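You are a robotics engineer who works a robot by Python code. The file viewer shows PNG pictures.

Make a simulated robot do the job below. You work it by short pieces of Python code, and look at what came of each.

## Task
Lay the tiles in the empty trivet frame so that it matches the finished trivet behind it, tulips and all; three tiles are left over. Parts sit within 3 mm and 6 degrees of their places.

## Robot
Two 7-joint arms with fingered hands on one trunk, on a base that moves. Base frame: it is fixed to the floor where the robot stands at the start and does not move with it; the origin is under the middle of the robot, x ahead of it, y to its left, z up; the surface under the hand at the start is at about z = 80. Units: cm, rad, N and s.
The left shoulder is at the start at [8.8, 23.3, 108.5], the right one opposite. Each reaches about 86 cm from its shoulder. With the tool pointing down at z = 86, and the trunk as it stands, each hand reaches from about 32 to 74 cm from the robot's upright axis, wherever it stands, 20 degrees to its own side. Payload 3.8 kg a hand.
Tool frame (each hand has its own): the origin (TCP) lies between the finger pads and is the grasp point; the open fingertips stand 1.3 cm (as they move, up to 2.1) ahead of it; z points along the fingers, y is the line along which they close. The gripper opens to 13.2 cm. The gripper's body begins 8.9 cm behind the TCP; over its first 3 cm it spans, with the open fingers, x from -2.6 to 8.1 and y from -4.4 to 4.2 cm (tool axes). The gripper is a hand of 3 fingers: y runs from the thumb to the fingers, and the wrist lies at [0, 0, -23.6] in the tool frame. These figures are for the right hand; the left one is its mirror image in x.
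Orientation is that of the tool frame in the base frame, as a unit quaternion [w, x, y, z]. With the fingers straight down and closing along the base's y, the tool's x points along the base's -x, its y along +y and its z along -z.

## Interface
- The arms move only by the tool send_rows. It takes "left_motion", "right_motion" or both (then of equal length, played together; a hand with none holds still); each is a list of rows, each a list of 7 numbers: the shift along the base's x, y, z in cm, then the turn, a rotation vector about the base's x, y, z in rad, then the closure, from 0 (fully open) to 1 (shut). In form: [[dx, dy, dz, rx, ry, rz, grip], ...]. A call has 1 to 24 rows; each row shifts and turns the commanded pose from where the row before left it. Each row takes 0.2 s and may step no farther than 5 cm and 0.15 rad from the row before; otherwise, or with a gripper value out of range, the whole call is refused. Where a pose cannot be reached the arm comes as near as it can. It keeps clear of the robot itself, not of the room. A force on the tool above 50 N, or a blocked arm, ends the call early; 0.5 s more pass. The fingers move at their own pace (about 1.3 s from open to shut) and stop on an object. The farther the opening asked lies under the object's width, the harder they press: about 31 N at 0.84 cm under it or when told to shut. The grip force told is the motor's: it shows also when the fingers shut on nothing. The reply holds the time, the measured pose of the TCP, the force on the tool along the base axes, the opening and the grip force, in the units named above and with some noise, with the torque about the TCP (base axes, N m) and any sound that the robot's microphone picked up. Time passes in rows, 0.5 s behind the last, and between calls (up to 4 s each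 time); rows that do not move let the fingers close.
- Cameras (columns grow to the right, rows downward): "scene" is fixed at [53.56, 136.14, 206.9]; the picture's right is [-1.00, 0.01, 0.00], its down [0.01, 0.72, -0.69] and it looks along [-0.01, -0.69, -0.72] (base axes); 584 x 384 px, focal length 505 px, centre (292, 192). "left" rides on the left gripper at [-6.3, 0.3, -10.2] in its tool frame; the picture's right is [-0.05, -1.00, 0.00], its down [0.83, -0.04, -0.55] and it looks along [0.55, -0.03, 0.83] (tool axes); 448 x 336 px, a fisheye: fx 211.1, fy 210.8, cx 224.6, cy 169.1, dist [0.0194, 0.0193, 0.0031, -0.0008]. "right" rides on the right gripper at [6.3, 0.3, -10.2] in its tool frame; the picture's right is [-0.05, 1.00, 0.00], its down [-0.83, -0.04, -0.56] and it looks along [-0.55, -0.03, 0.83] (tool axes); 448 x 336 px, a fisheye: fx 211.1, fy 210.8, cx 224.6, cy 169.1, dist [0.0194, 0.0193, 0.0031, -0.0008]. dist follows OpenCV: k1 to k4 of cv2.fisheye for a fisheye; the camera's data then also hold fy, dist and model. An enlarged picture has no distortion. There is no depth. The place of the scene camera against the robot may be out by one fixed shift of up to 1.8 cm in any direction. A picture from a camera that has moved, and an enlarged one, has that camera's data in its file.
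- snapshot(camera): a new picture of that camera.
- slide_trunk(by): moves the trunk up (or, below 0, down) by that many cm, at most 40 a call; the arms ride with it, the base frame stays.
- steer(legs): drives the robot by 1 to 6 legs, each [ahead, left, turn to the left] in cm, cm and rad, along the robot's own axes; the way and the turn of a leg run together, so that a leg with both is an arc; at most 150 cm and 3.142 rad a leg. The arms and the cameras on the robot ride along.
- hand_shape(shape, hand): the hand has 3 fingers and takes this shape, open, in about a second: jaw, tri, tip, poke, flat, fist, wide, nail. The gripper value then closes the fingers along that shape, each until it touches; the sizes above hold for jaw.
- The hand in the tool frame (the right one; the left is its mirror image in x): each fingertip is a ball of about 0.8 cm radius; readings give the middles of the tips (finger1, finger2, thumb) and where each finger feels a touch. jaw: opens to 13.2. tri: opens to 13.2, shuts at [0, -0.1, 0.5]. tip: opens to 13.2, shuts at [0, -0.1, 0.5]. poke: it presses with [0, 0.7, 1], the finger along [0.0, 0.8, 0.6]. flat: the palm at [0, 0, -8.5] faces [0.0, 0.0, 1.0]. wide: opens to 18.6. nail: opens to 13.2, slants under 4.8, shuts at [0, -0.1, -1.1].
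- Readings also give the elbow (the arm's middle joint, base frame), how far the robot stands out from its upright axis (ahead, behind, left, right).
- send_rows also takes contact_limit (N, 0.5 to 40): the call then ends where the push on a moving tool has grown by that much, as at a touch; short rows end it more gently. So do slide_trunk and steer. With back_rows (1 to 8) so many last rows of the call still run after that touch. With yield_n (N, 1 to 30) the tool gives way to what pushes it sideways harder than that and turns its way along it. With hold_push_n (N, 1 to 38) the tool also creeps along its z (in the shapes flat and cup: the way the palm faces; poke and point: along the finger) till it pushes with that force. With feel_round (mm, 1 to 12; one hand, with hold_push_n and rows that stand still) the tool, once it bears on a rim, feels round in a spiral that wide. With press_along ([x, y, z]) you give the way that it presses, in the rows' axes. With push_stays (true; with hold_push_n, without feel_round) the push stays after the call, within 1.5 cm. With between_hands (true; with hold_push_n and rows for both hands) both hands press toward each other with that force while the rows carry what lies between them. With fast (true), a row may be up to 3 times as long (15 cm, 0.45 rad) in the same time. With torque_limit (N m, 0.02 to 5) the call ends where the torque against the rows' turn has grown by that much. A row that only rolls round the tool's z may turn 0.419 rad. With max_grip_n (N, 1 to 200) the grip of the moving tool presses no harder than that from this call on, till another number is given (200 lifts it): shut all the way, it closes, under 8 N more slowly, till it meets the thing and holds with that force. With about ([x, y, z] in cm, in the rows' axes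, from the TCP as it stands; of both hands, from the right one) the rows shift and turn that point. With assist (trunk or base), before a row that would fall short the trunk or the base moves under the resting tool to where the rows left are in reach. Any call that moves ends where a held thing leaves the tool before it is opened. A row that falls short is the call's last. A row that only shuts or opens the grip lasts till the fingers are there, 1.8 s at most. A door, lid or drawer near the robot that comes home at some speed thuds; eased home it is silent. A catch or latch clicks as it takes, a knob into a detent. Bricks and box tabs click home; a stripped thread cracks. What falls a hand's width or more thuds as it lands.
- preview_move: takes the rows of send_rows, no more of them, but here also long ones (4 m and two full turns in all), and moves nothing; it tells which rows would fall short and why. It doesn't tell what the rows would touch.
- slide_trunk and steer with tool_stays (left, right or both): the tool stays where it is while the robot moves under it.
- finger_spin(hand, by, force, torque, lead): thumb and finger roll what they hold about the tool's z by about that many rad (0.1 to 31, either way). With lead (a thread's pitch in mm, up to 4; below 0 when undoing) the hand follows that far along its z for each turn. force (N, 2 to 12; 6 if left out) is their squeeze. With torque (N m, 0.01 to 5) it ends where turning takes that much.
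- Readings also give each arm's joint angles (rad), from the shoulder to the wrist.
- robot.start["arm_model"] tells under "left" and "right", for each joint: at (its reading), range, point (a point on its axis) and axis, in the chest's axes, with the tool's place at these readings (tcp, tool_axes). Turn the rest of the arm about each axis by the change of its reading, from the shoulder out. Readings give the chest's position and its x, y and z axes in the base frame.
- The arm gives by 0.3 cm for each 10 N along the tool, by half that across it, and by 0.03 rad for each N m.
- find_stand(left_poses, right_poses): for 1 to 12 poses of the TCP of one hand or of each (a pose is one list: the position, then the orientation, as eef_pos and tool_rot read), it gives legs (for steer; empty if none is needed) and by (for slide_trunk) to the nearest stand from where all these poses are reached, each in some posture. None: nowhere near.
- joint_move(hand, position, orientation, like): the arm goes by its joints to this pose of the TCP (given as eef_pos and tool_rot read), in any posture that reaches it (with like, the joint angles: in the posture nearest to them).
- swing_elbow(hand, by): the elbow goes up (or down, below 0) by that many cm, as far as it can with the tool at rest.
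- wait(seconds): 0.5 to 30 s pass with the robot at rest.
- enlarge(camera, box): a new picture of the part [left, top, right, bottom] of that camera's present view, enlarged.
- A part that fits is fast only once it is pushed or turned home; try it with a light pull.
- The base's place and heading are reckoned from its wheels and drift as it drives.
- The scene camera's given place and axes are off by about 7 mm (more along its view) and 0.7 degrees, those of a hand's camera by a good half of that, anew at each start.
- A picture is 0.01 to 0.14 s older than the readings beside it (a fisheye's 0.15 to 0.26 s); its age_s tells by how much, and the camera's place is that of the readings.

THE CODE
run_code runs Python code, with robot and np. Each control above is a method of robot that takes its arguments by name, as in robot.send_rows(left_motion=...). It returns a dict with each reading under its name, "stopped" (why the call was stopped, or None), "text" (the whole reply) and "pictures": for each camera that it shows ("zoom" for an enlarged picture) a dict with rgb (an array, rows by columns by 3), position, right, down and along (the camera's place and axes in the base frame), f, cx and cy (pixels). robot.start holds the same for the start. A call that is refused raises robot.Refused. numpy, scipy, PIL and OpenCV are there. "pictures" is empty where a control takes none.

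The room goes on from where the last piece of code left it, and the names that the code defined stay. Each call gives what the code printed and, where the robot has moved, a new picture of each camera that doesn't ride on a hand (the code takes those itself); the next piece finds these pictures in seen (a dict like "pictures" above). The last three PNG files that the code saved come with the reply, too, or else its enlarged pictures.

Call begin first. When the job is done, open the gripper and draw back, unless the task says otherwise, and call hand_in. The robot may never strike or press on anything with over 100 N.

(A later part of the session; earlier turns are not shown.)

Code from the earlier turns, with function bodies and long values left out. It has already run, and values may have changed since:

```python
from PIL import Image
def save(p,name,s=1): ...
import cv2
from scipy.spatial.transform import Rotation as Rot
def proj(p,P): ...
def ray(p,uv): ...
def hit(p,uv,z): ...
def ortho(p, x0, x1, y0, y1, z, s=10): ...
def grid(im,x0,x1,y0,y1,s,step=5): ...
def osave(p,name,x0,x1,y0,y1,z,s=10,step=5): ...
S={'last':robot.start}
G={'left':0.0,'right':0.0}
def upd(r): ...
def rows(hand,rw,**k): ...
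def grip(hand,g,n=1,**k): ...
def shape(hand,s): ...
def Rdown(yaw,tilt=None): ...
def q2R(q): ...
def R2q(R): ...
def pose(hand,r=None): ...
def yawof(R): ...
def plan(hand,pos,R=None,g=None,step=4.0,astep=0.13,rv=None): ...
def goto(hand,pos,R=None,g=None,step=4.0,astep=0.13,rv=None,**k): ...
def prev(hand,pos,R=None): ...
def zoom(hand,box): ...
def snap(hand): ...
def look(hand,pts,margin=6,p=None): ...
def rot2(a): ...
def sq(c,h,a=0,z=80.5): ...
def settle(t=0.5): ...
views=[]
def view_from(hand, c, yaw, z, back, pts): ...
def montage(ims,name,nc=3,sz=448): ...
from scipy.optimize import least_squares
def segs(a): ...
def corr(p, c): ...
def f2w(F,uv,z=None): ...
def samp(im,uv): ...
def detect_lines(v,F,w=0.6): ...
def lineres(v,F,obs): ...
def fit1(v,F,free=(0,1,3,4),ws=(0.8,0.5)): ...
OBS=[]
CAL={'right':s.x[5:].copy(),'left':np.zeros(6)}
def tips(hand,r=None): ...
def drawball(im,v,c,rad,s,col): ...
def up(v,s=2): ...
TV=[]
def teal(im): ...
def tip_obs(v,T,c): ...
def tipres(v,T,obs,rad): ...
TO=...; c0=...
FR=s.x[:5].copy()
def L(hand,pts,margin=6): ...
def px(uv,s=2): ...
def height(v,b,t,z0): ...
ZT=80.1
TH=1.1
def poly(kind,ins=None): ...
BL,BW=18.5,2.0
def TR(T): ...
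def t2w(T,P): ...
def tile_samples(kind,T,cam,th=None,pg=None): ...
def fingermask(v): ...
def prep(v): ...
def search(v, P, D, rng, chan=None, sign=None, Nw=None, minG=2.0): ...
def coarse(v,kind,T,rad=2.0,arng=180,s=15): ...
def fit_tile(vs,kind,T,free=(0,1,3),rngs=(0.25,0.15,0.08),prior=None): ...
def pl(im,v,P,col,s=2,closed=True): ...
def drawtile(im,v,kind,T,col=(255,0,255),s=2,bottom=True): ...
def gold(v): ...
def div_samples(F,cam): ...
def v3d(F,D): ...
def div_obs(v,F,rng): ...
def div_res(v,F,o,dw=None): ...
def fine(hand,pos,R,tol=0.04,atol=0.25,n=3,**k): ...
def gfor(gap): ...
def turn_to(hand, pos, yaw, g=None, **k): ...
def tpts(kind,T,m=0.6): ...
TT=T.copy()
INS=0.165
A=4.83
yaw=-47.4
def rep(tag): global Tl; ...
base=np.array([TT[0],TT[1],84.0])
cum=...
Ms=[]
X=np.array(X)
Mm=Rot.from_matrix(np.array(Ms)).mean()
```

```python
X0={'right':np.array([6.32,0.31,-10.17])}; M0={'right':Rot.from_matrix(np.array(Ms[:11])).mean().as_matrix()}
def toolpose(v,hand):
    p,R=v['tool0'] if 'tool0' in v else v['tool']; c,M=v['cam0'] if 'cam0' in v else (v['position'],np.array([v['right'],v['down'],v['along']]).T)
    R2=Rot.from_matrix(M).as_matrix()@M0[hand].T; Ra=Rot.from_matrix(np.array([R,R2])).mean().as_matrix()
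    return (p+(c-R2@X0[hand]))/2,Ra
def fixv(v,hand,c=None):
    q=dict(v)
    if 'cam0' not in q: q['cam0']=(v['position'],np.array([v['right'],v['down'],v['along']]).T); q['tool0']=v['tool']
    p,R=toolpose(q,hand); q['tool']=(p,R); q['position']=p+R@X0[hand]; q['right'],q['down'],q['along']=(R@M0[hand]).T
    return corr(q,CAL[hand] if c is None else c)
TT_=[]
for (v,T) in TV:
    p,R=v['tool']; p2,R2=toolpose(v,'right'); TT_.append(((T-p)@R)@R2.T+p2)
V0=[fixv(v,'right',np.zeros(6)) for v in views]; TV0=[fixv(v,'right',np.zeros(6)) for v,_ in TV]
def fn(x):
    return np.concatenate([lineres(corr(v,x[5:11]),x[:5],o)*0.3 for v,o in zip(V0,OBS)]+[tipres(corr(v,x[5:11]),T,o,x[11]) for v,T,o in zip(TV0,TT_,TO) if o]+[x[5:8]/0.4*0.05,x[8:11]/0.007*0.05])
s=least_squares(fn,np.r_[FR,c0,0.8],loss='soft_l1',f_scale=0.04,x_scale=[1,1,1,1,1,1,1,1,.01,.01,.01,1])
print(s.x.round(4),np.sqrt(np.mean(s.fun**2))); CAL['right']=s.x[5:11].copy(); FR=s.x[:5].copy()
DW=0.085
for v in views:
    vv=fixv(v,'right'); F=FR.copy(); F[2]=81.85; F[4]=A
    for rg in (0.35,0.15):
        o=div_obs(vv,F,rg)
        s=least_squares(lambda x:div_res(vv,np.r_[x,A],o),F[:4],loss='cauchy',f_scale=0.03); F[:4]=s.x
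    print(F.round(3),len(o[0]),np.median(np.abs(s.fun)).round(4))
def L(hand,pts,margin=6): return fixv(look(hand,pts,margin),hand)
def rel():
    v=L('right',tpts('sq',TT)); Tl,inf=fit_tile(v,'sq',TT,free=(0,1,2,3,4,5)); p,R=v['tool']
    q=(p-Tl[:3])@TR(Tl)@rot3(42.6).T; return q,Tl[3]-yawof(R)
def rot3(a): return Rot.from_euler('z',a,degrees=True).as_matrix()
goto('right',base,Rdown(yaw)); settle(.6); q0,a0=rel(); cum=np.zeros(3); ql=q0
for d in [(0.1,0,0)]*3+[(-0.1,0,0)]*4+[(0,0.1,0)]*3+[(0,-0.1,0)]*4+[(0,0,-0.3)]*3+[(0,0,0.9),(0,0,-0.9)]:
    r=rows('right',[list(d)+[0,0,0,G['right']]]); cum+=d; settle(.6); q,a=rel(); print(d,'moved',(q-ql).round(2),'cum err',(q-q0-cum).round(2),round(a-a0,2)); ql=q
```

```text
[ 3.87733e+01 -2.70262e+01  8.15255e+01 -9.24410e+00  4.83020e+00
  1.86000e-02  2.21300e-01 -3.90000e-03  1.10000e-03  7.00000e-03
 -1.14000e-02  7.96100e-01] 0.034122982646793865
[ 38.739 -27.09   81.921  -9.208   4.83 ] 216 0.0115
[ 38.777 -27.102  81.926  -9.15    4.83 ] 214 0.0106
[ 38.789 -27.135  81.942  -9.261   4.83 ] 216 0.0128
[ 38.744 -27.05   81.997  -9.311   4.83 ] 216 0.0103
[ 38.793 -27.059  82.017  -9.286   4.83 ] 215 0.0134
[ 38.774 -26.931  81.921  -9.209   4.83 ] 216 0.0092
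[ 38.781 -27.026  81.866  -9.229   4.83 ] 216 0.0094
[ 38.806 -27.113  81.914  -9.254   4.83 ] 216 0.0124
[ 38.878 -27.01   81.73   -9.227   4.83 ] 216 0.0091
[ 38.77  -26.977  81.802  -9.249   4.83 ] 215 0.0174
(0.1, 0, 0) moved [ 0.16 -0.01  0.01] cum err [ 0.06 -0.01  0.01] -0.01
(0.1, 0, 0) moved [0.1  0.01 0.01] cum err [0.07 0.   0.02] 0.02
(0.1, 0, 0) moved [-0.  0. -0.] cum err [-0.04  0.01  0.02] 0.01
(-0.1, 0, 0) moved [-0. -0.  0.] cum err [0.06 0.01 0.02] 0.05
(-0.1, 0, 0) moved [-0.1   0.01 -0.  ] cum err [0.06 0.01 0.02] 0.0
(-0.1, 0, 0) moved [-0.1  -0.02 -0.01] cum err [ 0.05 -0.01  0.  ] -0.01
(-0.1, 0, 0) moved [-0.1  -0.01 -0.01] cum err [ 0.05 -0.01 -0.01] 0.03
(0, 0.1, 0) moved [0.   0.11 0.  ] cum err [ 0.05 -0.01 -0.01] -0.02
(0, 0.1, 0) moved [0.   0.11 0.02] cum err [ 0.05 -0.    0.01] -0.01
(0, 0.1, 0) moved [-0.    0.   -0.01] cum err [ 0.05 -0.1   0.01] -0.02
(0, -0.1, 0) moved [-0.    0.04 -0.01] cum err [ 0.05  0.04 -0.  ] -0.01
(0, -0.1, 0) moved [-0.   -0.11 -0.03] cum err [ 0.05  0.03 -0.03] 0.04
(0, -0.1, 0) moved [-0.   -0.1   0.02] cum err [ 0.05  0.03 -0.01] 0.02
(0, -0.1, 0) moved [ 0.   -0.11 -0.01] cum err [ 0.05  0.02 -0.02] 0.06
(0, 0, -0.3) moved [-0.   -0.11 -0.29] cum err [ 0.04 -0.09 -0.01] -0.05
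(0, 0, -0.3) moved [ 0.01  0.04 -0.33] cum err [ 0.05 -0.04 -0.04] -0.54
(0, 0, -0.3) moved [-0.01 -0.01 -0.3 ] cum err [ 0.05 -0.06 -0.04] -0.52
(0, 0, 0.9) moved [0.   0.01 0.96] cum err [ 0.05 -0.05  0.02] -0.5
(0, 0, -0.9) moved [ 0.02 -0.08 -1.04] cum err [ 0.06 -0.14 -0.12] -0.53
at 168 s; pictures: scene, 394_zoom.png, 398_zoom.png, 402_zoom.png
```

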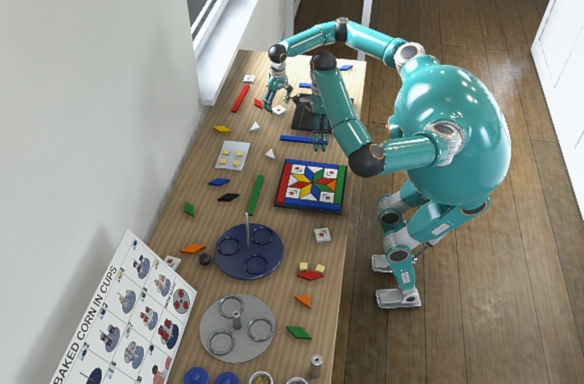

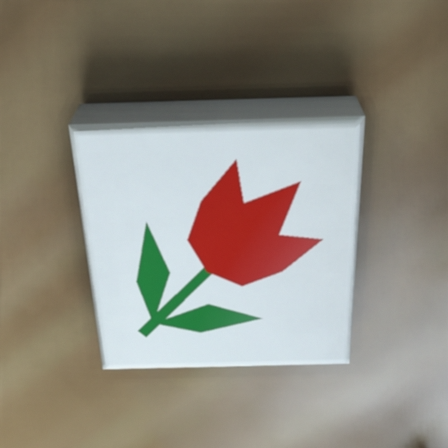

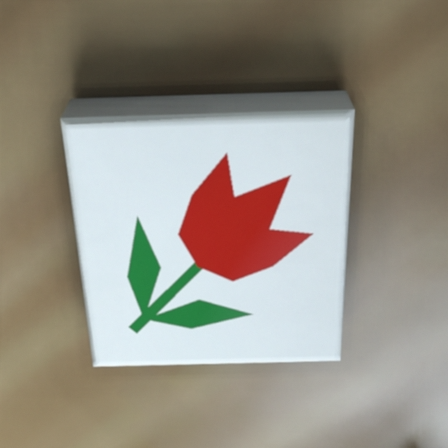

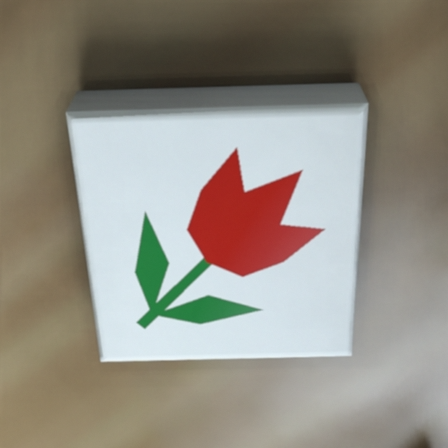

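```python
FR=np.array([38.78,-27.05,81.91,-9.24,A])
H='right'
def move(d,rv=(0,0,0),g=None,n=None,wait=True,**k):
    d=np.asarray(d,float); rv=np.asarray(rv,float); g=G[H] if g is None else g
    n=n or int(max(1,np.ceil(np.linalg.norm(d)/1.0),np.ceil(np.linalg.norm(rv)/0.1)))
    r=rows(H,[list(d/n)+list(rv/n)+[g]]*n,**k)
    if wait: settle(.6)
    return r
def grasps(kind):
    # (tool yaw relative to tile, TCP offset in tile frame, width)
    if kind=='sq': return [(a,np.zeros(2),A-2*INS) for a in (0,90,180,270)]
    if kind=='bar': return [(a,np.zeros(2),BW) for a in (0,180)]
    if kind=='di':
        w=A/np.sqrt(2)-2*INS
        return [(a+b,rot2(a+b)@np.array([-0.38*np.sign(a),0]),w) for a in (22.5,-22.5) for b in (0,180)]
    if kind=='tr':
        r=A*(2-np.sqrt(2))/2-INS; yf=r*np.sqrt(2)-0.07; yt=-r-0.8   # ball centres
        return [(-90,np.array([(yf+yt)/2,0]),yf-yt-1.6)]
def see_tile(kind,T,full=True,first=False,rad=1.5,arng=180):
    T=np.array(T,float)
    v=L(H,tpts(kind,T,0.6) if not first else sq(T,np.abs(poly(kind)).max()+rad+.3,0,T[2]))
    if first: T=coarse(v,kind,T,rad=rad,arng=arng)
    T1,inf=fit_tile(v,kind,T,free=(0,1,3))
    if full: T1,inf=fit_tile(v,kind,T1,free=(0,1,2,3),rngs=(0.15,0.1,0.07))
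    return T1,inf,v
def gpose(T,gr,dz):
    return np.r_[T[:2]+rot2(T[3])@gr[1],T[2]+dz]+Rdown(T[3]+gr[0])[:,1]*0.05,Rdown(T[3]+gr[0])
def servo(v,pos,R,**k):
    p,Rc=v['tool']; d=pos-p; rv=Rot.from_matrix(R@Rc.T).as_rotvec(); return move(d,rv,**k)
def show(v,items,name,F=None):
    im=up(v)
    if F is not None: drawframe(im,v,F)
    for kind,T,*c in items: drawtile(im,v,kind,T,*c)
    Image.fromarray(im).save(name); return im
def drawframe(im,v,F,col=(0,255,0)):
    for a,b in segs(F[4]): pl(im,v,f2w(F,np.array([a,b])),col,2,False)
goto(H,[57,-30,90],Rdown(yaw))
turn_to(H,[62,-34.3,90],-10,g=gfor(7)); settle(.6)
TD,inf,v=see_tile('di',[64.6,-34.3,ZT+TH,0,0,0],first=True); print(TD.round(2),inf); show(v,[('di',TD)],'a.png')
for gr in grasps('di'): print((TD[3]+gr[0]+180)%360-180,gr)
```

```text
goto err [ 0.07 -0.03  0.35] 0.38
[ 65.65 -34.37  80.95 118.87   0.     0.  ] {'n': 70, 'of': 70, 'inl': 66, 'med': 0.003}
141.3739416268656 (22.5, array([-0.35107422, -0.1454197 ]), np.float64(3.0853257531310243))
-38.62605837313441 (202.5, array([0.35107422, 0.1454197 ]), np.float64(3.0853257531310243))
96.37394162686559 (-22.5, array([ 0.35107422, -0.1454197 ]), np.float64(3.0853257531310243))
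-83.62605837313441 (157.5, array([-0.35107422,  0.1454197 ]), np.float64(3.0853257531310243))
at 171 s; pictures: scene, a.png
```

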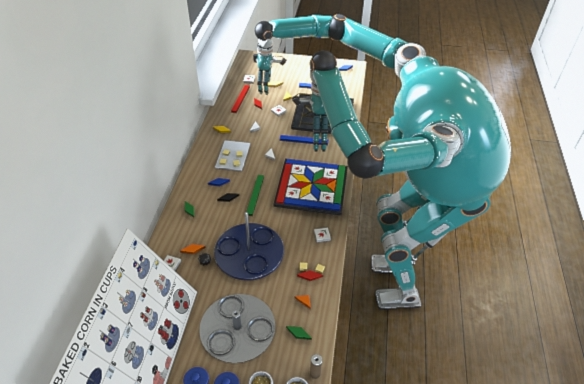

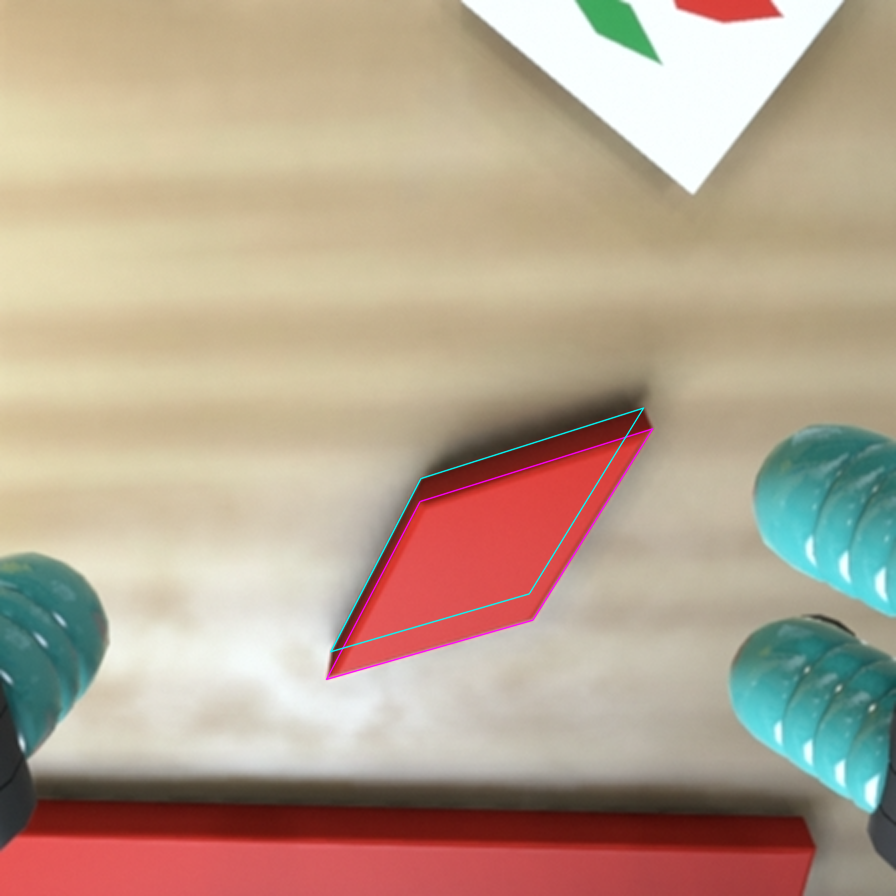

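```python
def approach(kind,T,gr,yaw,dz=0.62,extra=1.4,zh=88):
    T=np.array(T,float); T[2]=ZT+TH
    pos,R=gpose(T,gr,0); pos[2]=zh
    turn_to(H,pos,yaw,g=gfor(gr[2]+extra))
    pos[2]=83.6; goto(H,pos,R,step=2); settle(.6)
    T,inf,v=see_tile(kind,T); print('hover',T.round(2),inf)
    if inf['inl']<0.55*inf['of'] or abs(T[2]-ZT-TH)>0.5: show(v,[(kind,T)],'a.png'); raise Exception('poor fit')
    zb=(T[2]+ZT+TH)/2; T,inf=fit_tile(v,kind,np.r_[T[:2],zb,T[3:]],rngs=(0.2,0.1))
    pos,R=gpose(T,gr,dz); r=servo(v,pos,R,contact_limit=3)
    T,inf,v=see_tile(kind,np.r_[T[:2],zb,T[3:]]); pos,R=gpose(T,gr,dz); p,Rc=v['tool']
    print('down',T.round(2),inf,'err',(pos-p).round(2),round(yawof(R)-yawof(Rc),2),'tcp z',round(p[2],2))
    return T,v
gr=grasps('di')[1]
TD,v=approach('di',TD,gr,-38.6); show(v,[('di',TD)],'a.png'); print(S['last']['right_fingertips'])
```

```text
hover [ 65.48 -34.33  81.11 118.93   0.     0.  ] {'n': 70, 'of': 70, 'inl': 67, 'med': 0.003}
down [ 65.54 -34.31  81.16 119.02   0.     0.  ] {'n': 70, 'of': 70, 'inl': 67, 'med': 0.003} err [ 0.06 -0.01  0.05] -0.02 tcp z 81.73
[[1.21, 3.0, 0.45], [-1.21, 2.99, 0.49], [-0.03, -3.18, 0.43]]
at 175 s; pictures: scene, a.png
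```

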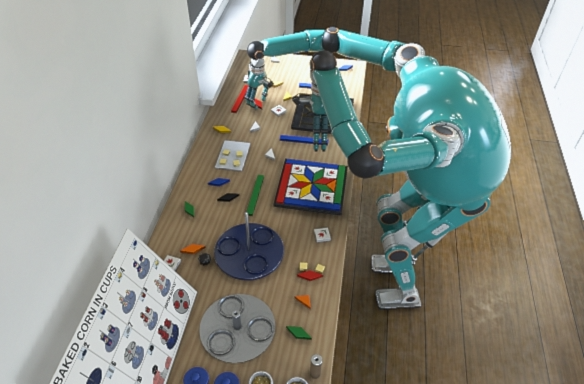

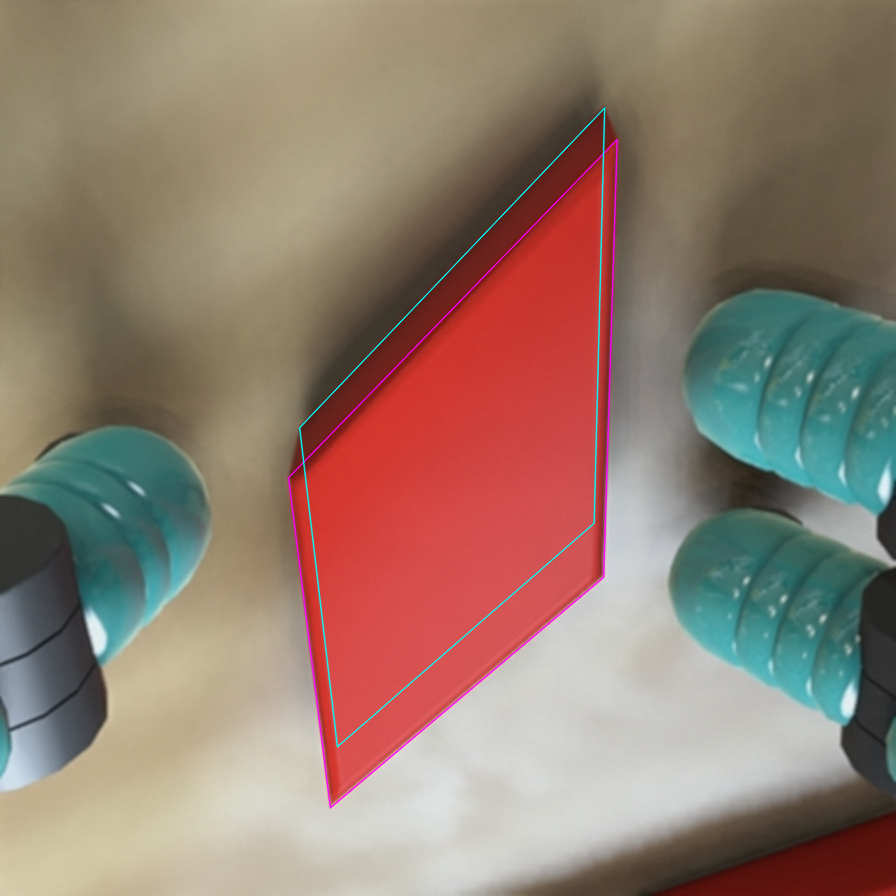

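```python
def to_tool(T,tool):
    p,R=tool; return (T[:3]-p)@R, R.T@TR(T)
def from_tool(h,tool):
    p,R=tool; c=p+R@h[0]; M=R@h[1]; n=M[:,2]
    ax=np.cross([0,0,1],n); rv=ax/max(np.linalg.norm(ax),1e-9)*np.arccos(np.clip(n[2],-1,1)); Mz=Rot.from_rotvec(rv).as_matrix().T@M
    return np.r_[c,np.degrees(np.arctan2(Mz[1,0],Mz[0,0])),np.degrees(rv[:2])]
def see_held(kind,h,rngs=(0.3,0.15,0.1,0.07),m=0.6,tilt=True):
    T=from_tool(h,pose(H)); v=L(H,tpts(kind,T,m)); T=from_tool(h,v['tool'])
    T,inf=fit_tile(v,kind,T,free=(0,1,2,3,4,5) if tilt else (0,1,2,3),rngs=rngs,prior=[0,0,0.05,0,0.006,0.006])
    return T,inf,v,to_tool(T,v['tool'])
def hrep(h): return 'in hand %s tilt %s'%(h[0].round(2),np.degrees(h[1][:2,2]).round(1))
def st(r=None):
    r=r or S['last']; return {k[6:]:r[k] for k in r if k.startswith('right') and any(s in k for s in('gap','grasp','tips','mean','touch','feel'))}
hh=to_tool(TD,v['tool']); print(hrep(hh))
r=grip(H,1.0,max_grip_n=5); r=settle(1); print(st())
T,inf,v,hh=see_held('di',hh); print(T.round(2),inf,hrep(hh)); show(v,[('di',T)],'a.png')
r=move([0,0,1.5],n=3); print(st())
T,inf,v,hh=see_held('di',hh); print(T.round(2),inf,hrep(hh)); show(v,[('di',T)],'b.png'); print(r['text'])
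```

```text
in hand [-0.43 -0.02  0.57] tilt [-0.2  0.2]
{'mean force': [-0.03, -0.35, 0.18], 'finger_gap': 2.59, 'grasp_force': 5.2, 'fingertips': [[1.22, 1.97, 0.55], [-1.21, 1.93, 0.59], [0.06, -2.44, 0.39]], 'touch': [[1.03, 1.3, 0.46], [-0.91, 1.39, 0.61], [-0.01, -1.67, 0.52]]}
[ 65.34 -34.33  81.26 119.64  -1.16   0.33] {'n': 41, 'of': 56, 'inl': 45, 'med': 0.003} in hand [-0.29 -0.16  0.49] tilt [0.2 1.3]
{'mean force': [0.19, -0.05, -0.5], 'finger_gap': 2.56, 'grasp_force': 5.2, 'fingertips': [[1.22, 1.97, 0.55], [-1.21, 1.93, 0.59], [0.06, -2.44, 0.39]], 'touch': [[1.12, 1.31, 0.48], [-0.95, 1.43, 0.58], [0.03, -1.69, 0.46]]}
[ 65.35 -34.55  82.76 120.37  -0.18   2.67] {'n': 64, 'of': 70, 'inl': 67, 'med': 0.003} in hand [-0.43 -0.21  0.59] tilt [-1.8  1.7]
clock: 178.6
left_eef_pos: [43.72, 16.3, 107.87]
left_tool_rot: [0.0, -0.001, 1.0, 0.001]
left_ft_force: [1.2, -0.2, 0.7]
left_ft_torque: [-0.01, -0.01, 0.04]
left_finger_gap: 13.19
left_grasp_force: 0.1
left_shape: jaw
left_fingertips: [[-1.16, 7.37, 0.47], [1.2, 7.39, 0.44], [0.05, -7.47, 0.41]]
left_joint angles: [2.211, 1.19, -1.0, 1.829, -1.119, 1.958, -0.291]
left_elbow: [33.14, 41.35, 118.79]
right_eef_pos: [65.14, -34.07, 83.4]
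right_tool_rot: [-0.002, 0.329, 0.944, 0.0]
right_ft_force: [0.0, 0.1, 0.6]
right_ft_torque: [0.04, -0.01, -0.01]
right_finger_gap: 2.56
right_grasp_force: 5.1
right_shape: jaw
right_fingertips: [[1.22, 1.97, 0.55], [-1.21, 1.93, 0.59], [0.06, -2.44, 0.39]]
right_touch: [[1.06, 1.25, 0.51], [-0.85, 1.4, 0.6], [-0.01, -1.73, 0.52]]
right_joint angles: [1.765, 1.052, -1.136, 0.99, 1.529, -1.59, -0.567]
right_elbow: [35.91, -41.04, 106.62]
right joints allow a turn about the tool's z of: [3.491, -2.443]
trunk travel left (down, up): [-37.1, 11.1]
robot x, y, heading: [0.07, 0.09, 0.001]
stands out: [70.5, 28.0, 48.5, 47.2]
chest position: [4.16, -0.04, 107.08]
chest axes: [[0.89, 0.0001, -0.456], [0.0, 1.0, 0.0001], [0.456, 0.0, 0.89]]
at 179 s; pictures: scene, a.png, b.png
```

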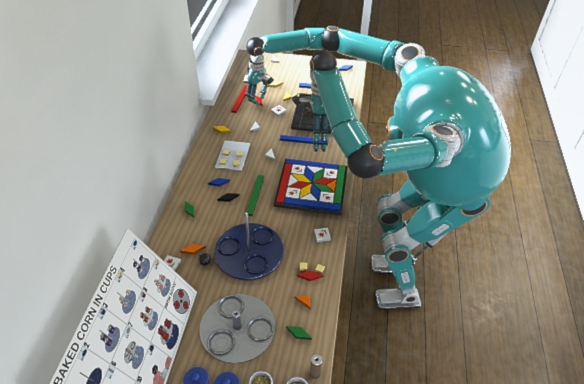

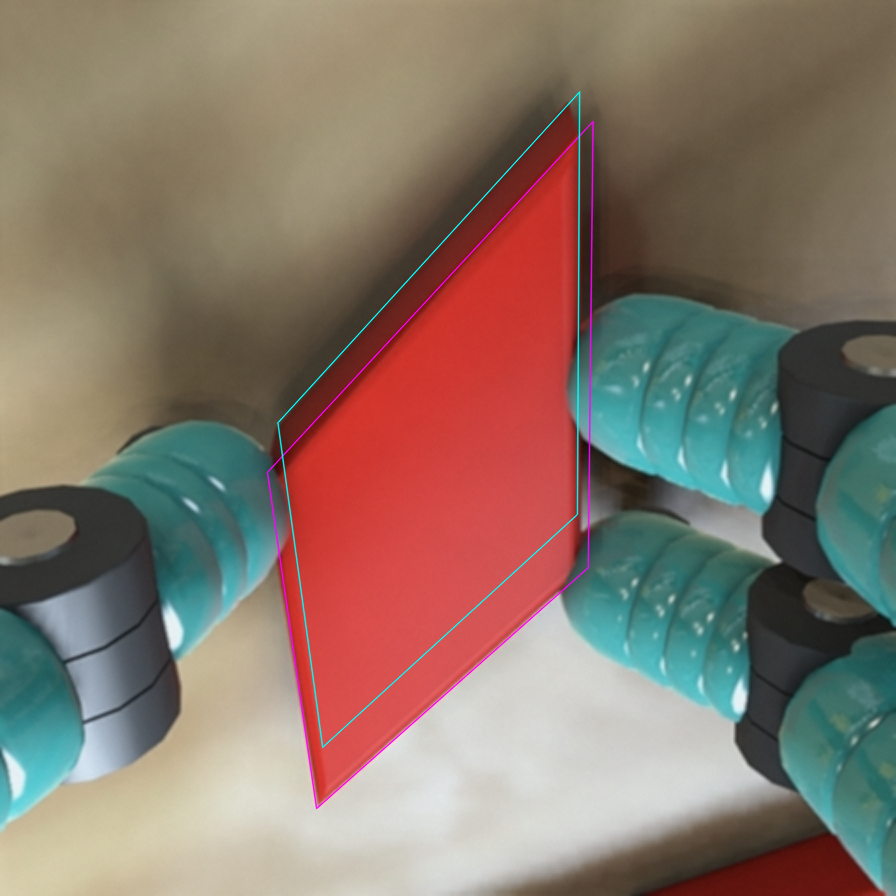

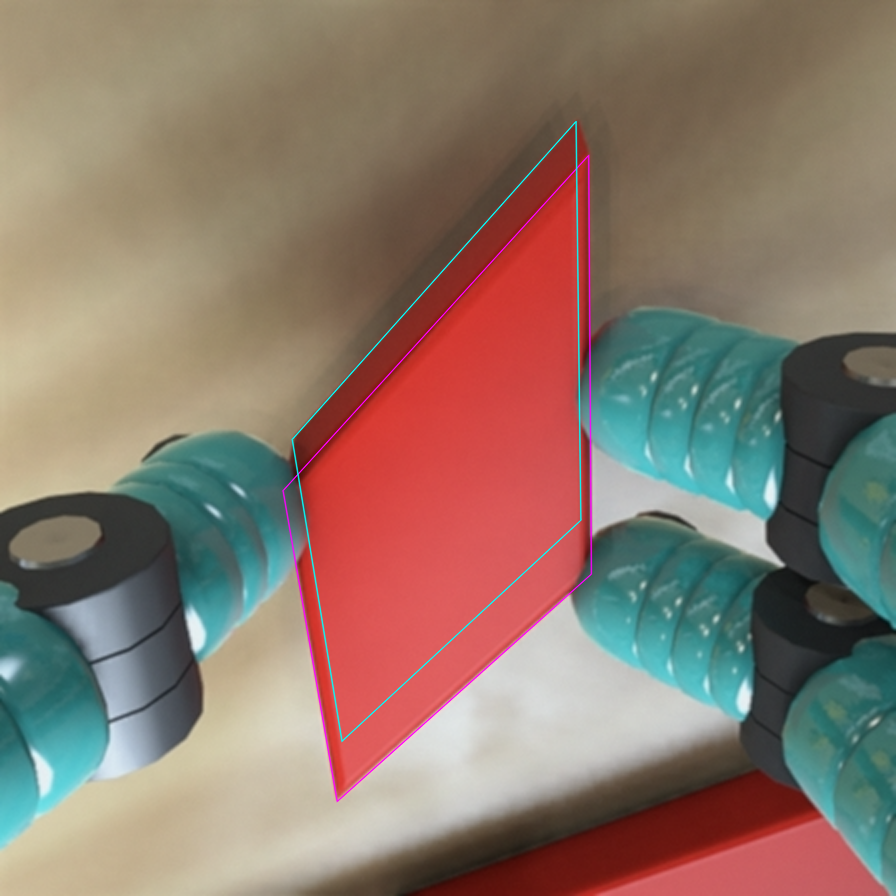

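```python
RIM=[11.35,-0.1]
def rim_samples(F,cam,rim=None):
    rim=RIM if rim is None else rim
    cl=(np.asarray(cam)[:2]-F[:2])@rot2(F[3]); P=[];D=[];N=[]
    for k in range(4):
        n=rot2(90*k)@np.array([1.,0]); d=np.array([-n[1],n[0]])
        if cl@n>rim[0]-0.5: continue
        for t in np.linspace(-10.3,10.3,36): P.append(d*t);D.append(d);N.append(n)
    return np.array(P),np.array(D),np.array(N)
def rim_pts(F,P,N,cam,rim):
    Q=f2w(F,P+N*(rim[0]-0.1),F[2]+rim[1]); Nw=v3d(F,N); a=((Q-cam)*Nw).sum(1); b=cam[2]-Q[:,2]; h=np.hypot(a,b)
    return Q+0.1*(Nw*(b/h)[:,None]+np.array([0,0,1])*(a/h)[:,None])
def lum(v):
    if 'lum' not in v: v['lum']=prep(v)['sm'].mean(-1)
    return v['lum']
VV=[fixv(v,'right') for v in views]; FF=[]
for vv in VV:
    F=FR.copy()
    for rg in (0.35,0.15):
        o=div_obs(vv,F,rg); F[:4]=least_squares(lambda x:div_res(vv,np.r_[x,A],o),F[:4],loss='cauchy',f_scale=0.03).x
    FF.append(F)
for rg in (0.5,0.2):
    RO=[]
    for vv,F in zip(VV,FF):
        P,D,N=rim_samples(F,vv['position']); e,n,sc,ok=search(vv,rim_pts(F,P,N,vv['position'],RIM),v3d(F,D),rg,chan=lum(vv),sign=1,Nw=v3d(F,N),minG=6); RO.append((P[ok],N[ok],e[ok],n[ok],sc[ok]))
    def rr(x): return [((proj(vv,rim_pts(F,P,N,vv['position'],x))-e)*n).sum(1)/sc for vv,F,(P,N,e,n,sc) in zip(VV,FF,RO)]
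    s=least_squares(lambda x:np.concatenate(rr(x)),RIM,loss='cauchy',f_scale=0.03); RIM=list(s.x); print(RIM,np.median(np.abs(s.fun)))
for r_,o in zip(rr(RIM),RO): print([ (np.median(r_[(o[1]@(rot2(90*k)[:,0]))>.9]).round(3) if ((o[1]@(rot2(90*k)[:,0]))>.9).any() else None) for k in range(4)])
def fortho(v,F,u0,u1,v0,v1,z,s):
    q=dict(v); M=rot3(F[3]); q['position']=(v['position']-np.r_[F[:2],0])@M
    for k in('right','down','along'): q[k]=v[k]@M
    return grid(ortho(q,u0,u1,v0,v1,z,s),u0,u1,v0,v1,s,1 if s>30 else 5)
Image.fromarray(fortho(VV[1],FF[1],-12,12,-12,12,FF[1][2],45)).save('a.png')
```

```text
[np.float64(11.560346107446895), np.float64(-0.17078965178037214)] 0.036496826659577805
[np.float64(11.561033700377138), np.float64(-0.16028072634454313)] 0.031718832362844
[np.float64(-0.023), np.float64(-0.03), np.float64(-0.048), np.float64(-0.036)]
[np.float64(-0.004), np.float64(-0.025), np.float64(-0.065), np.float64(-0.044)]
[np.float64(0.046), np.float64(0.06), np.float64(-0.019), np.float64(0.023)]
[np.float64(0.033), np.float64(0.007), np.float64(-0.035), np.float64(0.012)]
[np.float64(0.123), np.float64(0.046), np.float64(0.026), np.float64(0.033)]
[np.float64(0.035), np.float64(0.018), np.float64(-0.047), None]
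[np.float64(-0.013), np.float64(-0.026), None, np.float64(-0.011)]
[np.float64(0.006), np.float64(-0.091), np.float64(-0.045), np.float64(0.02)]
[np.float64(0.004), np.float64(-0.052), np.float64(-0.054), np.float64(-0.025)]
[np.float64(0.073), np.float64(-0.031), np.float64(-0.021), np.float64(0.006)]
at 179 s; pictures: a.png
```

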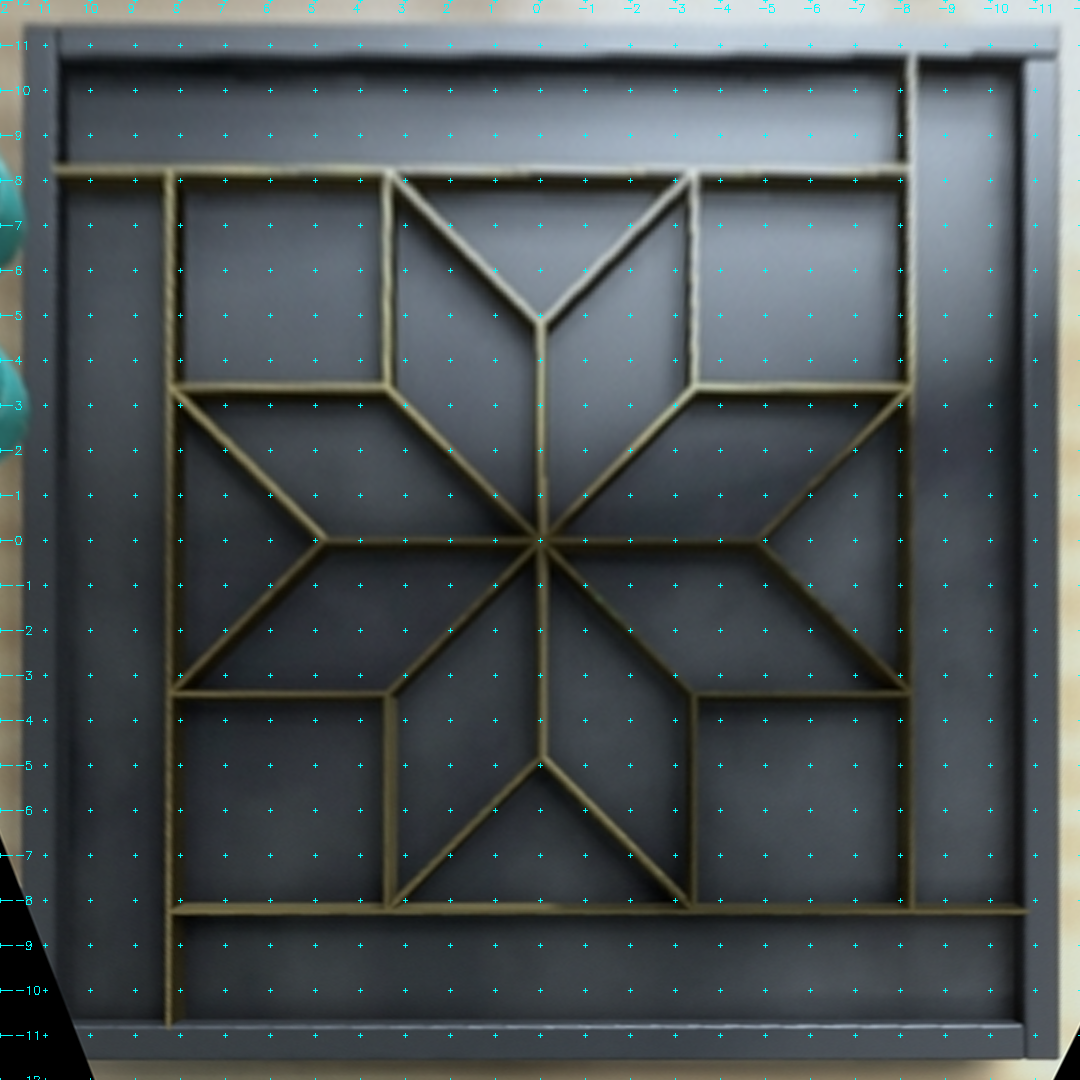

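```python
DH=0.75   # divider height
b_=A/np.sqrt(2); h_=A+b_; RI=10.76
CELLS={}
for k,c in enumerate(['red','yellow','blue','green','red','green','blue','yellow']):
    a=22.5+45*k; CELLS['d%d'%k]=('di',c,rot2(a)@np.array([A*np.cos(np.pi/8),0]),a)
for k in range(4):
    CELLS['s%d'%k]=('sq','tulip',rot2(90*k)@np.array([(h_+b_)/2]*2),90*k)
    CELLS['t%d'%k]=('tr',['white','white','orange','white'][k],rot2(90*k)@np.array([h_-A*(2-np.sqrt(2))/2,0]),180+90*k)
    CELLS['b%d'%k]=('bar',['red','blue','green','blue'][k],rot2(90*k)@np.array([(h_+RI)/2,(RI-h_)/2]),90+90*k)
PLACED={}
def cellT(name,F=None):
    F=FR if F is None else F; k,c,uv,a=CELLS[name]; off=PLACED.get(name,np.zeros(3))
    return np.r_[f2w(F,uv+off[:2],F[2]-DH+TH),F[3]+a+off[2],0,0]
def silmask(v,tiles,grow=0.12):
    m=np.zeros(v['rgb'].shape[:2],np.uint8)
    for kind,T,depth in tiles:
        pg=poly(kind,INS-grow); uv=proj(v,np.r_[t2w(T,np.c_[pg,np.zeros(len(pg))]),t2w(T,np.c_[pg,np.full(len(pg),-depth)])])
        if np.isfinite(uv).all(): cv2.fillConvexPoly(m,cv2.convexHull(np.int32(np.clip(uv,-5000,5000))),1)
    return m>0
def inmask(m,uv):
    i=np.int32(np.clip(np.nan_to_num(uv),0,[m.shape[1]-1,m.shape[0]-1])); return m[i[:,1],i[:,0]]
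def xform(v,x):
    q=dict(v); p,R=v['tool']; M=Rot.from_rotvec(np.radians(x[3:])).as_matrix()
    q['position']=p+x[:3]+M@(v['position']-p); q['tool']=(p+x[:3],M@R)
    for k in('right','down','along'): q[k]=M@v[k]
    return q
def frame_obs(v,rg,held=None,skip=(),use_tiles=True):
    F=FR; out=[]; cam=v['position']
    hm=silmask(v,[(held[0],from_tool(held[1],v['tool']),TH)],0.2) if held else np.zeros(v['rgb'].shape[:2],bool)
    tm=silmask(v,[(CELLS[n][0],cellT(n),TH-DH) for n in list(PLACED)+list(skip)],0.2)|hm
    P,D,N=div_samples(F,cam); Q=f2w(F,P*A+N*DW)
    e,n,sc,ok=search(v,Q,v3d(F,D),rg,chan=gold(v),sign=-1,Nw=v3d(F,N),minG=2.5); ok&=~inmask(tm,proj(v,Q))&~inmask(tm,e)
    out.append((Q[ok],e[ok],n[ok],1/sc[ok]))
    P,D,N=rim_samples(F,cam); Q=rim_pts(F,P,N,cam,RIM)
    e,n,sc,ok=search(v,Q,v3d(F,D),rg,chan=lum(v),sign=1,Nw=v3d(F,N),minG=5); ok&=~inmask(tm,proj(v,Q))
    out.append((Q[ok],e[ok],n[ok],0.5/sc[ok]))
    if use_tiles and rg<0.2:
        for nm in PLACED:
            if nm in skip: continue
            T=cellT(nm); P,D,W,_=tile_samples(CELLS[nm][0],T,cam); k=P[:,2]>-0.5; Q=t2w(T,P[k])
            e,n,sc,ok=search(v,Q,D[k]@TR(T).T,min(rg,0.1),minG=5); ok&=~inmask(hm,proj(v,Q))
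            out.append((Q[ok],e[ok],n[ok],0.5*W[k][ok]/sc[ok]))
    return out
def register(vs,held=None,rngs=(0.3,0.15,0.08),skip=(),x=None):
    x=np.zeros(6) if x is None else np.array(x)
    for v in vs: gold(v); lum(v)
    for rg in rngs:
        O=[frame_obs(xform(v,x),rg,held,skip) for v in vs]; C=[[np.concatenate(z) for z in zip(*o)] for o in O]
        def fn(x): return np.concatenate([((proj(xform(v,x),Q)-e)*n).sum(1)*w for v,(Q,e,n,w) in zip(vs,C)])
        pw=np.array([0.02,0.02,0.15,0.25,0.25,0.01])
        s=least_squares(lambda x:np.r_[cau(fn(x),max(0.02,rg/5)),x*pw],x); x=s.x
    r=fn(x); info=dict(div=sum(len(o[0][0]) for o in O),rim=sum(len(o[1][0]) for o in O),til=sum(len(z[0]) for o in O for z in o[2:]),med=round(float(np.median(np.abs(r))),3),inl=round(float((np.abs(r)<0.04).mean()),2))
    return x,info
def cau(r,s): return np.sign(r)*s*np.sqrt(np.log1p((r/s)**2))
def cell_views(name,half=6.5):
    c=cellT(name); p=snap(H); vs=[]
    vs.append(fixv(look(H,sq(c,half,0,FR[2]),2,p),H))
    if len(PLACED)>=6 or CELLS[name][0]=='bar': vs.append(fixv(look(H,sq(FR,11.8,FR[3],FR[2]),2,p),H))
    return vs
def lowest(kind,T): pg=poly(kind); return t2w(T,np.c_[pg,np.full(len(pg),-TH)])[:,2].min()
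def measure(name,hh,flip,fresh=True):
    kind=CELLS[name][0]
    T,inf,v,h2=see_held(kind,hh)
    vs=cell_views(name); x,fi=register(vs,(kind,h2))
    v=xform(v,x); vs=[xform(q,x) for q in vs]; T=from_tool(h2,v['tool']); C=cellT(name); C[3]+=flip
    pg=poly(kind); B=t2w(T,np.c_[pg,np.full(len(pg),-TH)]); c=t2w(T,[0,0,-TH])
    M=dict(T=T,v=v,vs=vs,h=h2,C=C,c=c,exy=C[:2]-c[:2],ea=(C[3]-T[3]+180)%360-180,gap=B[:,2].min()-FR[2],top=B[:,2].max()-FR[2],inf=inf,fi=fi,x=x)
    print(' err',M['exy'].round(2),'yaw %.2f'%M['ea'],'tilt',T[4:].round(1),'bottom over dividers %.2f..%.2f'%(M['gap'],M['top']),'| tile',inf['inl'],'/',inf['of'],inf['med'],'| frame',fi,x.round(2))
    return M
def correct(M,gap,level=True,**k):
    T=M['T']; p,R=M['v']['tool']; C=M['C']
    dR=rot3(C[3])@TR(T).T if level else rot3(M['ea'])
    tgt=np.r_[C[:2],FR[2]+gap]; p2=tgt+dR@(p-M['c'])
    return move(p2-p,Rot.from_matrix(dR).as_rotvec(),**k)
def showM(M,name,kind):
    a=up(M['vs'][0]); drawframe(a,M['vs'][0],FR); drawtile(a,M['vs'][0],kind,M['T'])
    b=up(M['v']); drawframe(b,M['v'],FR); drawtile(b,M['v'],kind,M['T'])
    montage([a,b],name,2,700)
def carry(name,hh,flip,yaw,zh=88,gap=2.0):
    C=cellT(name); C[3]+=flip; R=TR(C)@hh[1].T; R=Rdown(yawof(R)); c=np.r_[C[:2],FR[2]+gap+TH]; p=c-R@hh[0]
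    y=yawof(R); y+=360*round((yaw-y)/360); assert abs(y-yaw)<15,(y,yaw)
    p0,R0_=pose(H)
    if p0[2]<zh-.5: goto(H,[p0[0],p0[1],zh],step=1.5)
    r=turn_to(H,[p[0],p[1],zh],y,step=3,astep=0.12)
    if r.get('stopped'): raise Exception('stopped')
    goto(H,p,R,step=1.5); settle(.6)
carry('d0',hh,180,35.8); print(st())
M=measure('d0',hh,180); hh=M['h']; print(hrep(hh))
correct(M,0.3,contact_limit=2); M=measure('d0',hh,180); hh=M['h']; showM(M,'a.png','di')
```

```text
goto err [0.31 0.18 0.1 ] 0.49
{'mean force': [0.21, 0.05, -0.32], 'finger_gap': 2.56, 'grasp_force': 5.4, 'fingertips': [[1.22, 1.97, 0.55], [-1.21, 1.93, 0.59], [0.06, -2.44, 0.39]], 'touch': [[1.02, 1.34, 0.54], [-0.91, 1.34, 0.61], [-0.04, -1.66, 0.57]]}
 err [-0.01 -0.22] yaw -0.44 tilt [0.4 0.4] bottom over dividers 1.93..1.96 | tile 65 / 70 0.005 | frame {'div': 125, 'rim': 27, 'til': 0, 'med': 0.009, 'inl': 0.93} [-0.14  0.03 -0.08 -0.23  0.08  0.11]
in hand [-0.46 -0.25  0.67] tilt [-0.1 -0.7]
 err [0.41 0.17] yaw -0.44 tilt [ 4.9 -0.9] bottom over dividers 0.73..1.02 | tile 47 / 70 0.005 | frame {'div': 111, 'rim': 27, 'til': 0, 'med': 0.009, 'inl': 0.93} [-0.01  0.03 -0.14 -0.24  0.12  0.02]
at 186 s; pictures: scene, a.png
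```

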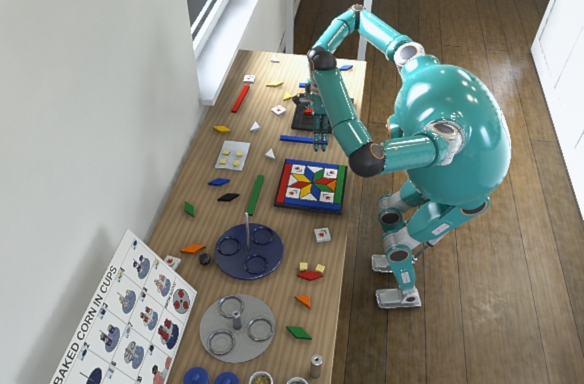

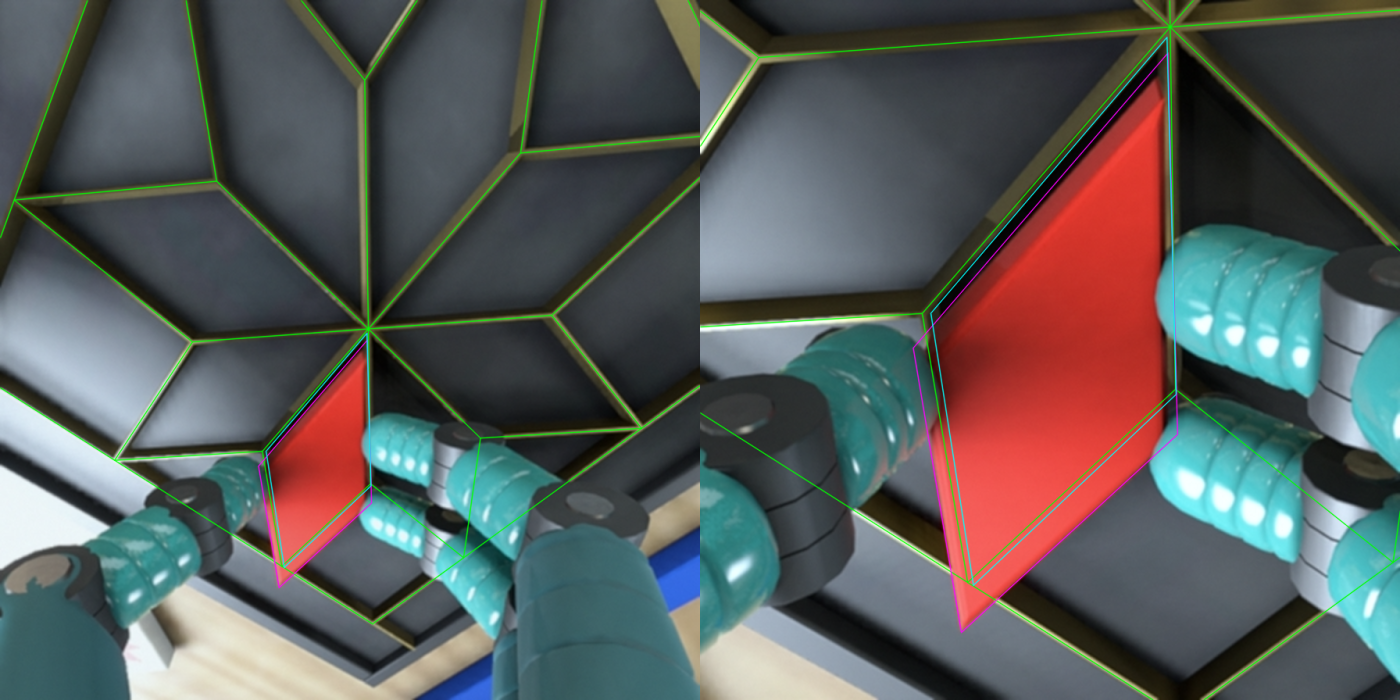

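```python
def score_tile(v,kind,T):
    P,D,W,N=tile_samples(kind,T,v['position']); Q=t2w(T,P); e,n,sc,ok=search(v,Q,D@TR(T).T,0.07)
    r=((proj(v,Q)-e)*n).sum(1)/sc; g=ok&(np.abs(r)<0.025)
    return float((np.exp(-0.5*(r/0.015)**2)*ok*W).sum()/W.sum()),[round(float(g[N==i].mean()),1) for i in range(N.max()+1)]
def best_fit(v,kind,T,free,prior,sets=((0.07,0.05),(0.12,0.08,0.06),(0.2,0.12,0.07),(0.35,0.25,0.15,0.07)),starts=()):
    best=None
    for T0 in [T]+list(starts):
        for k,rg in enumerate(sets):
            try: T1,inf=fit_tile(v,kind,T0,free=free,rngs=rg,prior=prior)
            except ValueError: continue
            s,per=score_tile(v,kind,T1); inf['s']=round(s,2); inf['per']=per
            if best is None or s>best[0]+0.02: best=(s,T1,inf)
    return best[1],best[2]
def see_held(kind,h,m=0.6,tilt=True):
    T=from_tool(h,pose(H)); v=L(H,tpts(kind,T,m)); T=from_tool(h,v['tool'])
    T,inf=best_fit(v,kind,T,(0,1,2,3,4,5) if tilt else (0,1,2,3),[0,0,0.15,0,0.012,0.012])
    return T,inf,v,to_tool(T,v['tool'])
hh=(np.array([-0.46,-0.25,0.67]),Rdown(0).T@rot3(-202.5+1.5))
M=measure('d0',hh,180); hh=M['h']; print(hrep(hh),M['inf']); showM(M,'a.png','di')
```

```text
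err [-0.05 -0.  ] yaw 0.49 tilt [ 1.4 -1.8] bottom over dividers 0.23..0.52 | tile 65 / 70 0.002 | frame {'div': 111, 'rim': 27, 'til': 0, 'med': 0.009, 'inl': 0.93} [-0.01  0.03 -0.15 -0.23  0.12  0.01]
in hand [-0.38 -0.22  0.54] tilt [ 2.1 -0.8] {'n': 59, 'of': 70, 'inl': 65, 'med': 0.002, 's': 0.75, 'per': [1.0, 0.9, 0.9, 0.4]}
at 186 s; pictures: a.png
```

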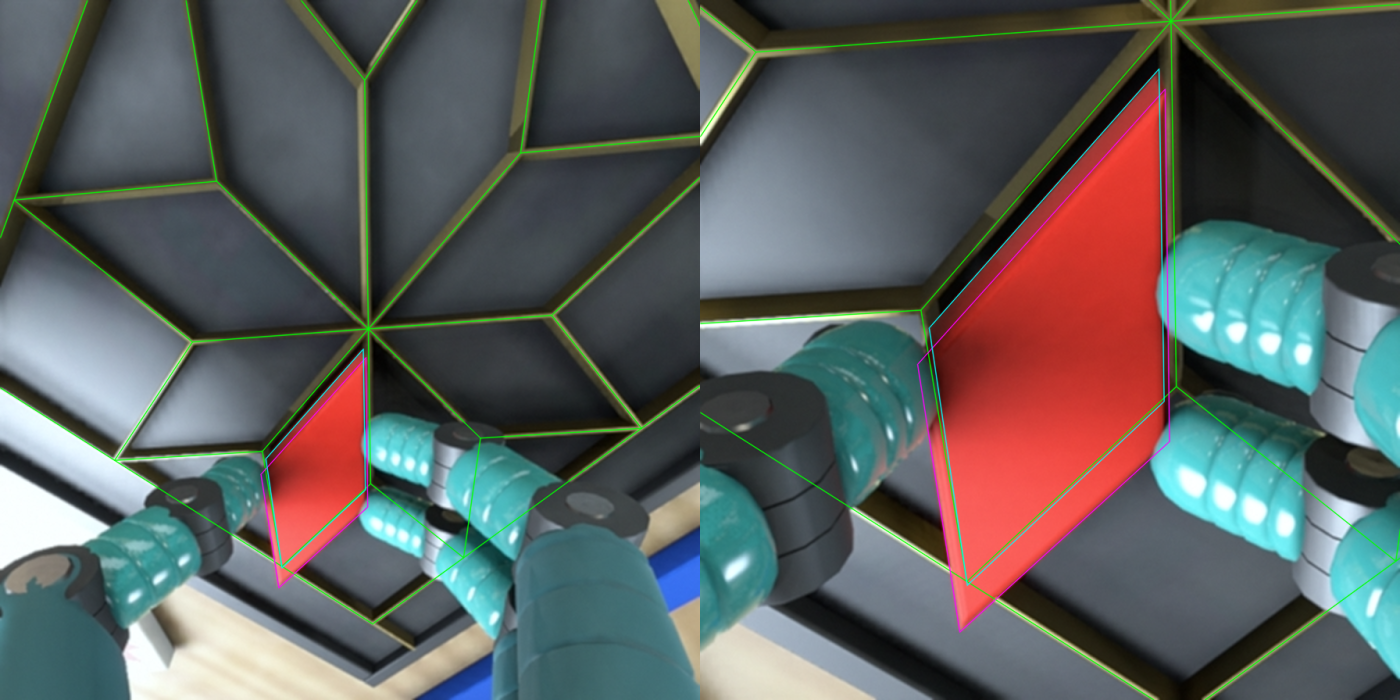

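```python
r=move([M['exy'][0],M['exy'][1],-1.0],n=10,contact_limit=2); print(st())
M=measure('d0',hh,180); print(hrep(M['h']),M['inf']); showM(M,'a.png','di')
```

```text
STOPPED: stopped in row 7 (right hand): the force on the tool changed by as much as was asked; the commanded pose now lies on the row's line, as far along as the tool got
{'mean force': [-0.09, -0.35, 0.59], 'finger_gap': 2.61, 'grasp_force': 4.9, 'fingertips': [[1.22, 1.97, 0.55], [-1.18, 1.95, 0.49], [0.06, -2.44, 0.39]], 'touch': [[1.06, 1.28, 0.49], [-0.94, 1.61, 0.67], [0.01, -1.71, 0.43]]}
 err [-0.05  0.01] yaw 0.49 tilt [ 1.3 -1.6] bottom over dividers -0.33..-0.06 | tile 66 / 70 0.002 | frame {'div': 106, 'rim': 29, 'til': 0, 'med': 0.009, 'inl': 0.95} [ 0.01  0.12 -0.16 -0.2   0.13  0.08]
in hand [-0.38 -0.22  0.56] tilt [ 2.  -0.8] {'n': 60, 'of': 70, 'inl': 66, 'med': 0.002, 's': 0.73, 'per': [1.0, 0.9, 0.9, 0.4]}
at 189 s; pictures: scene, a.png
```

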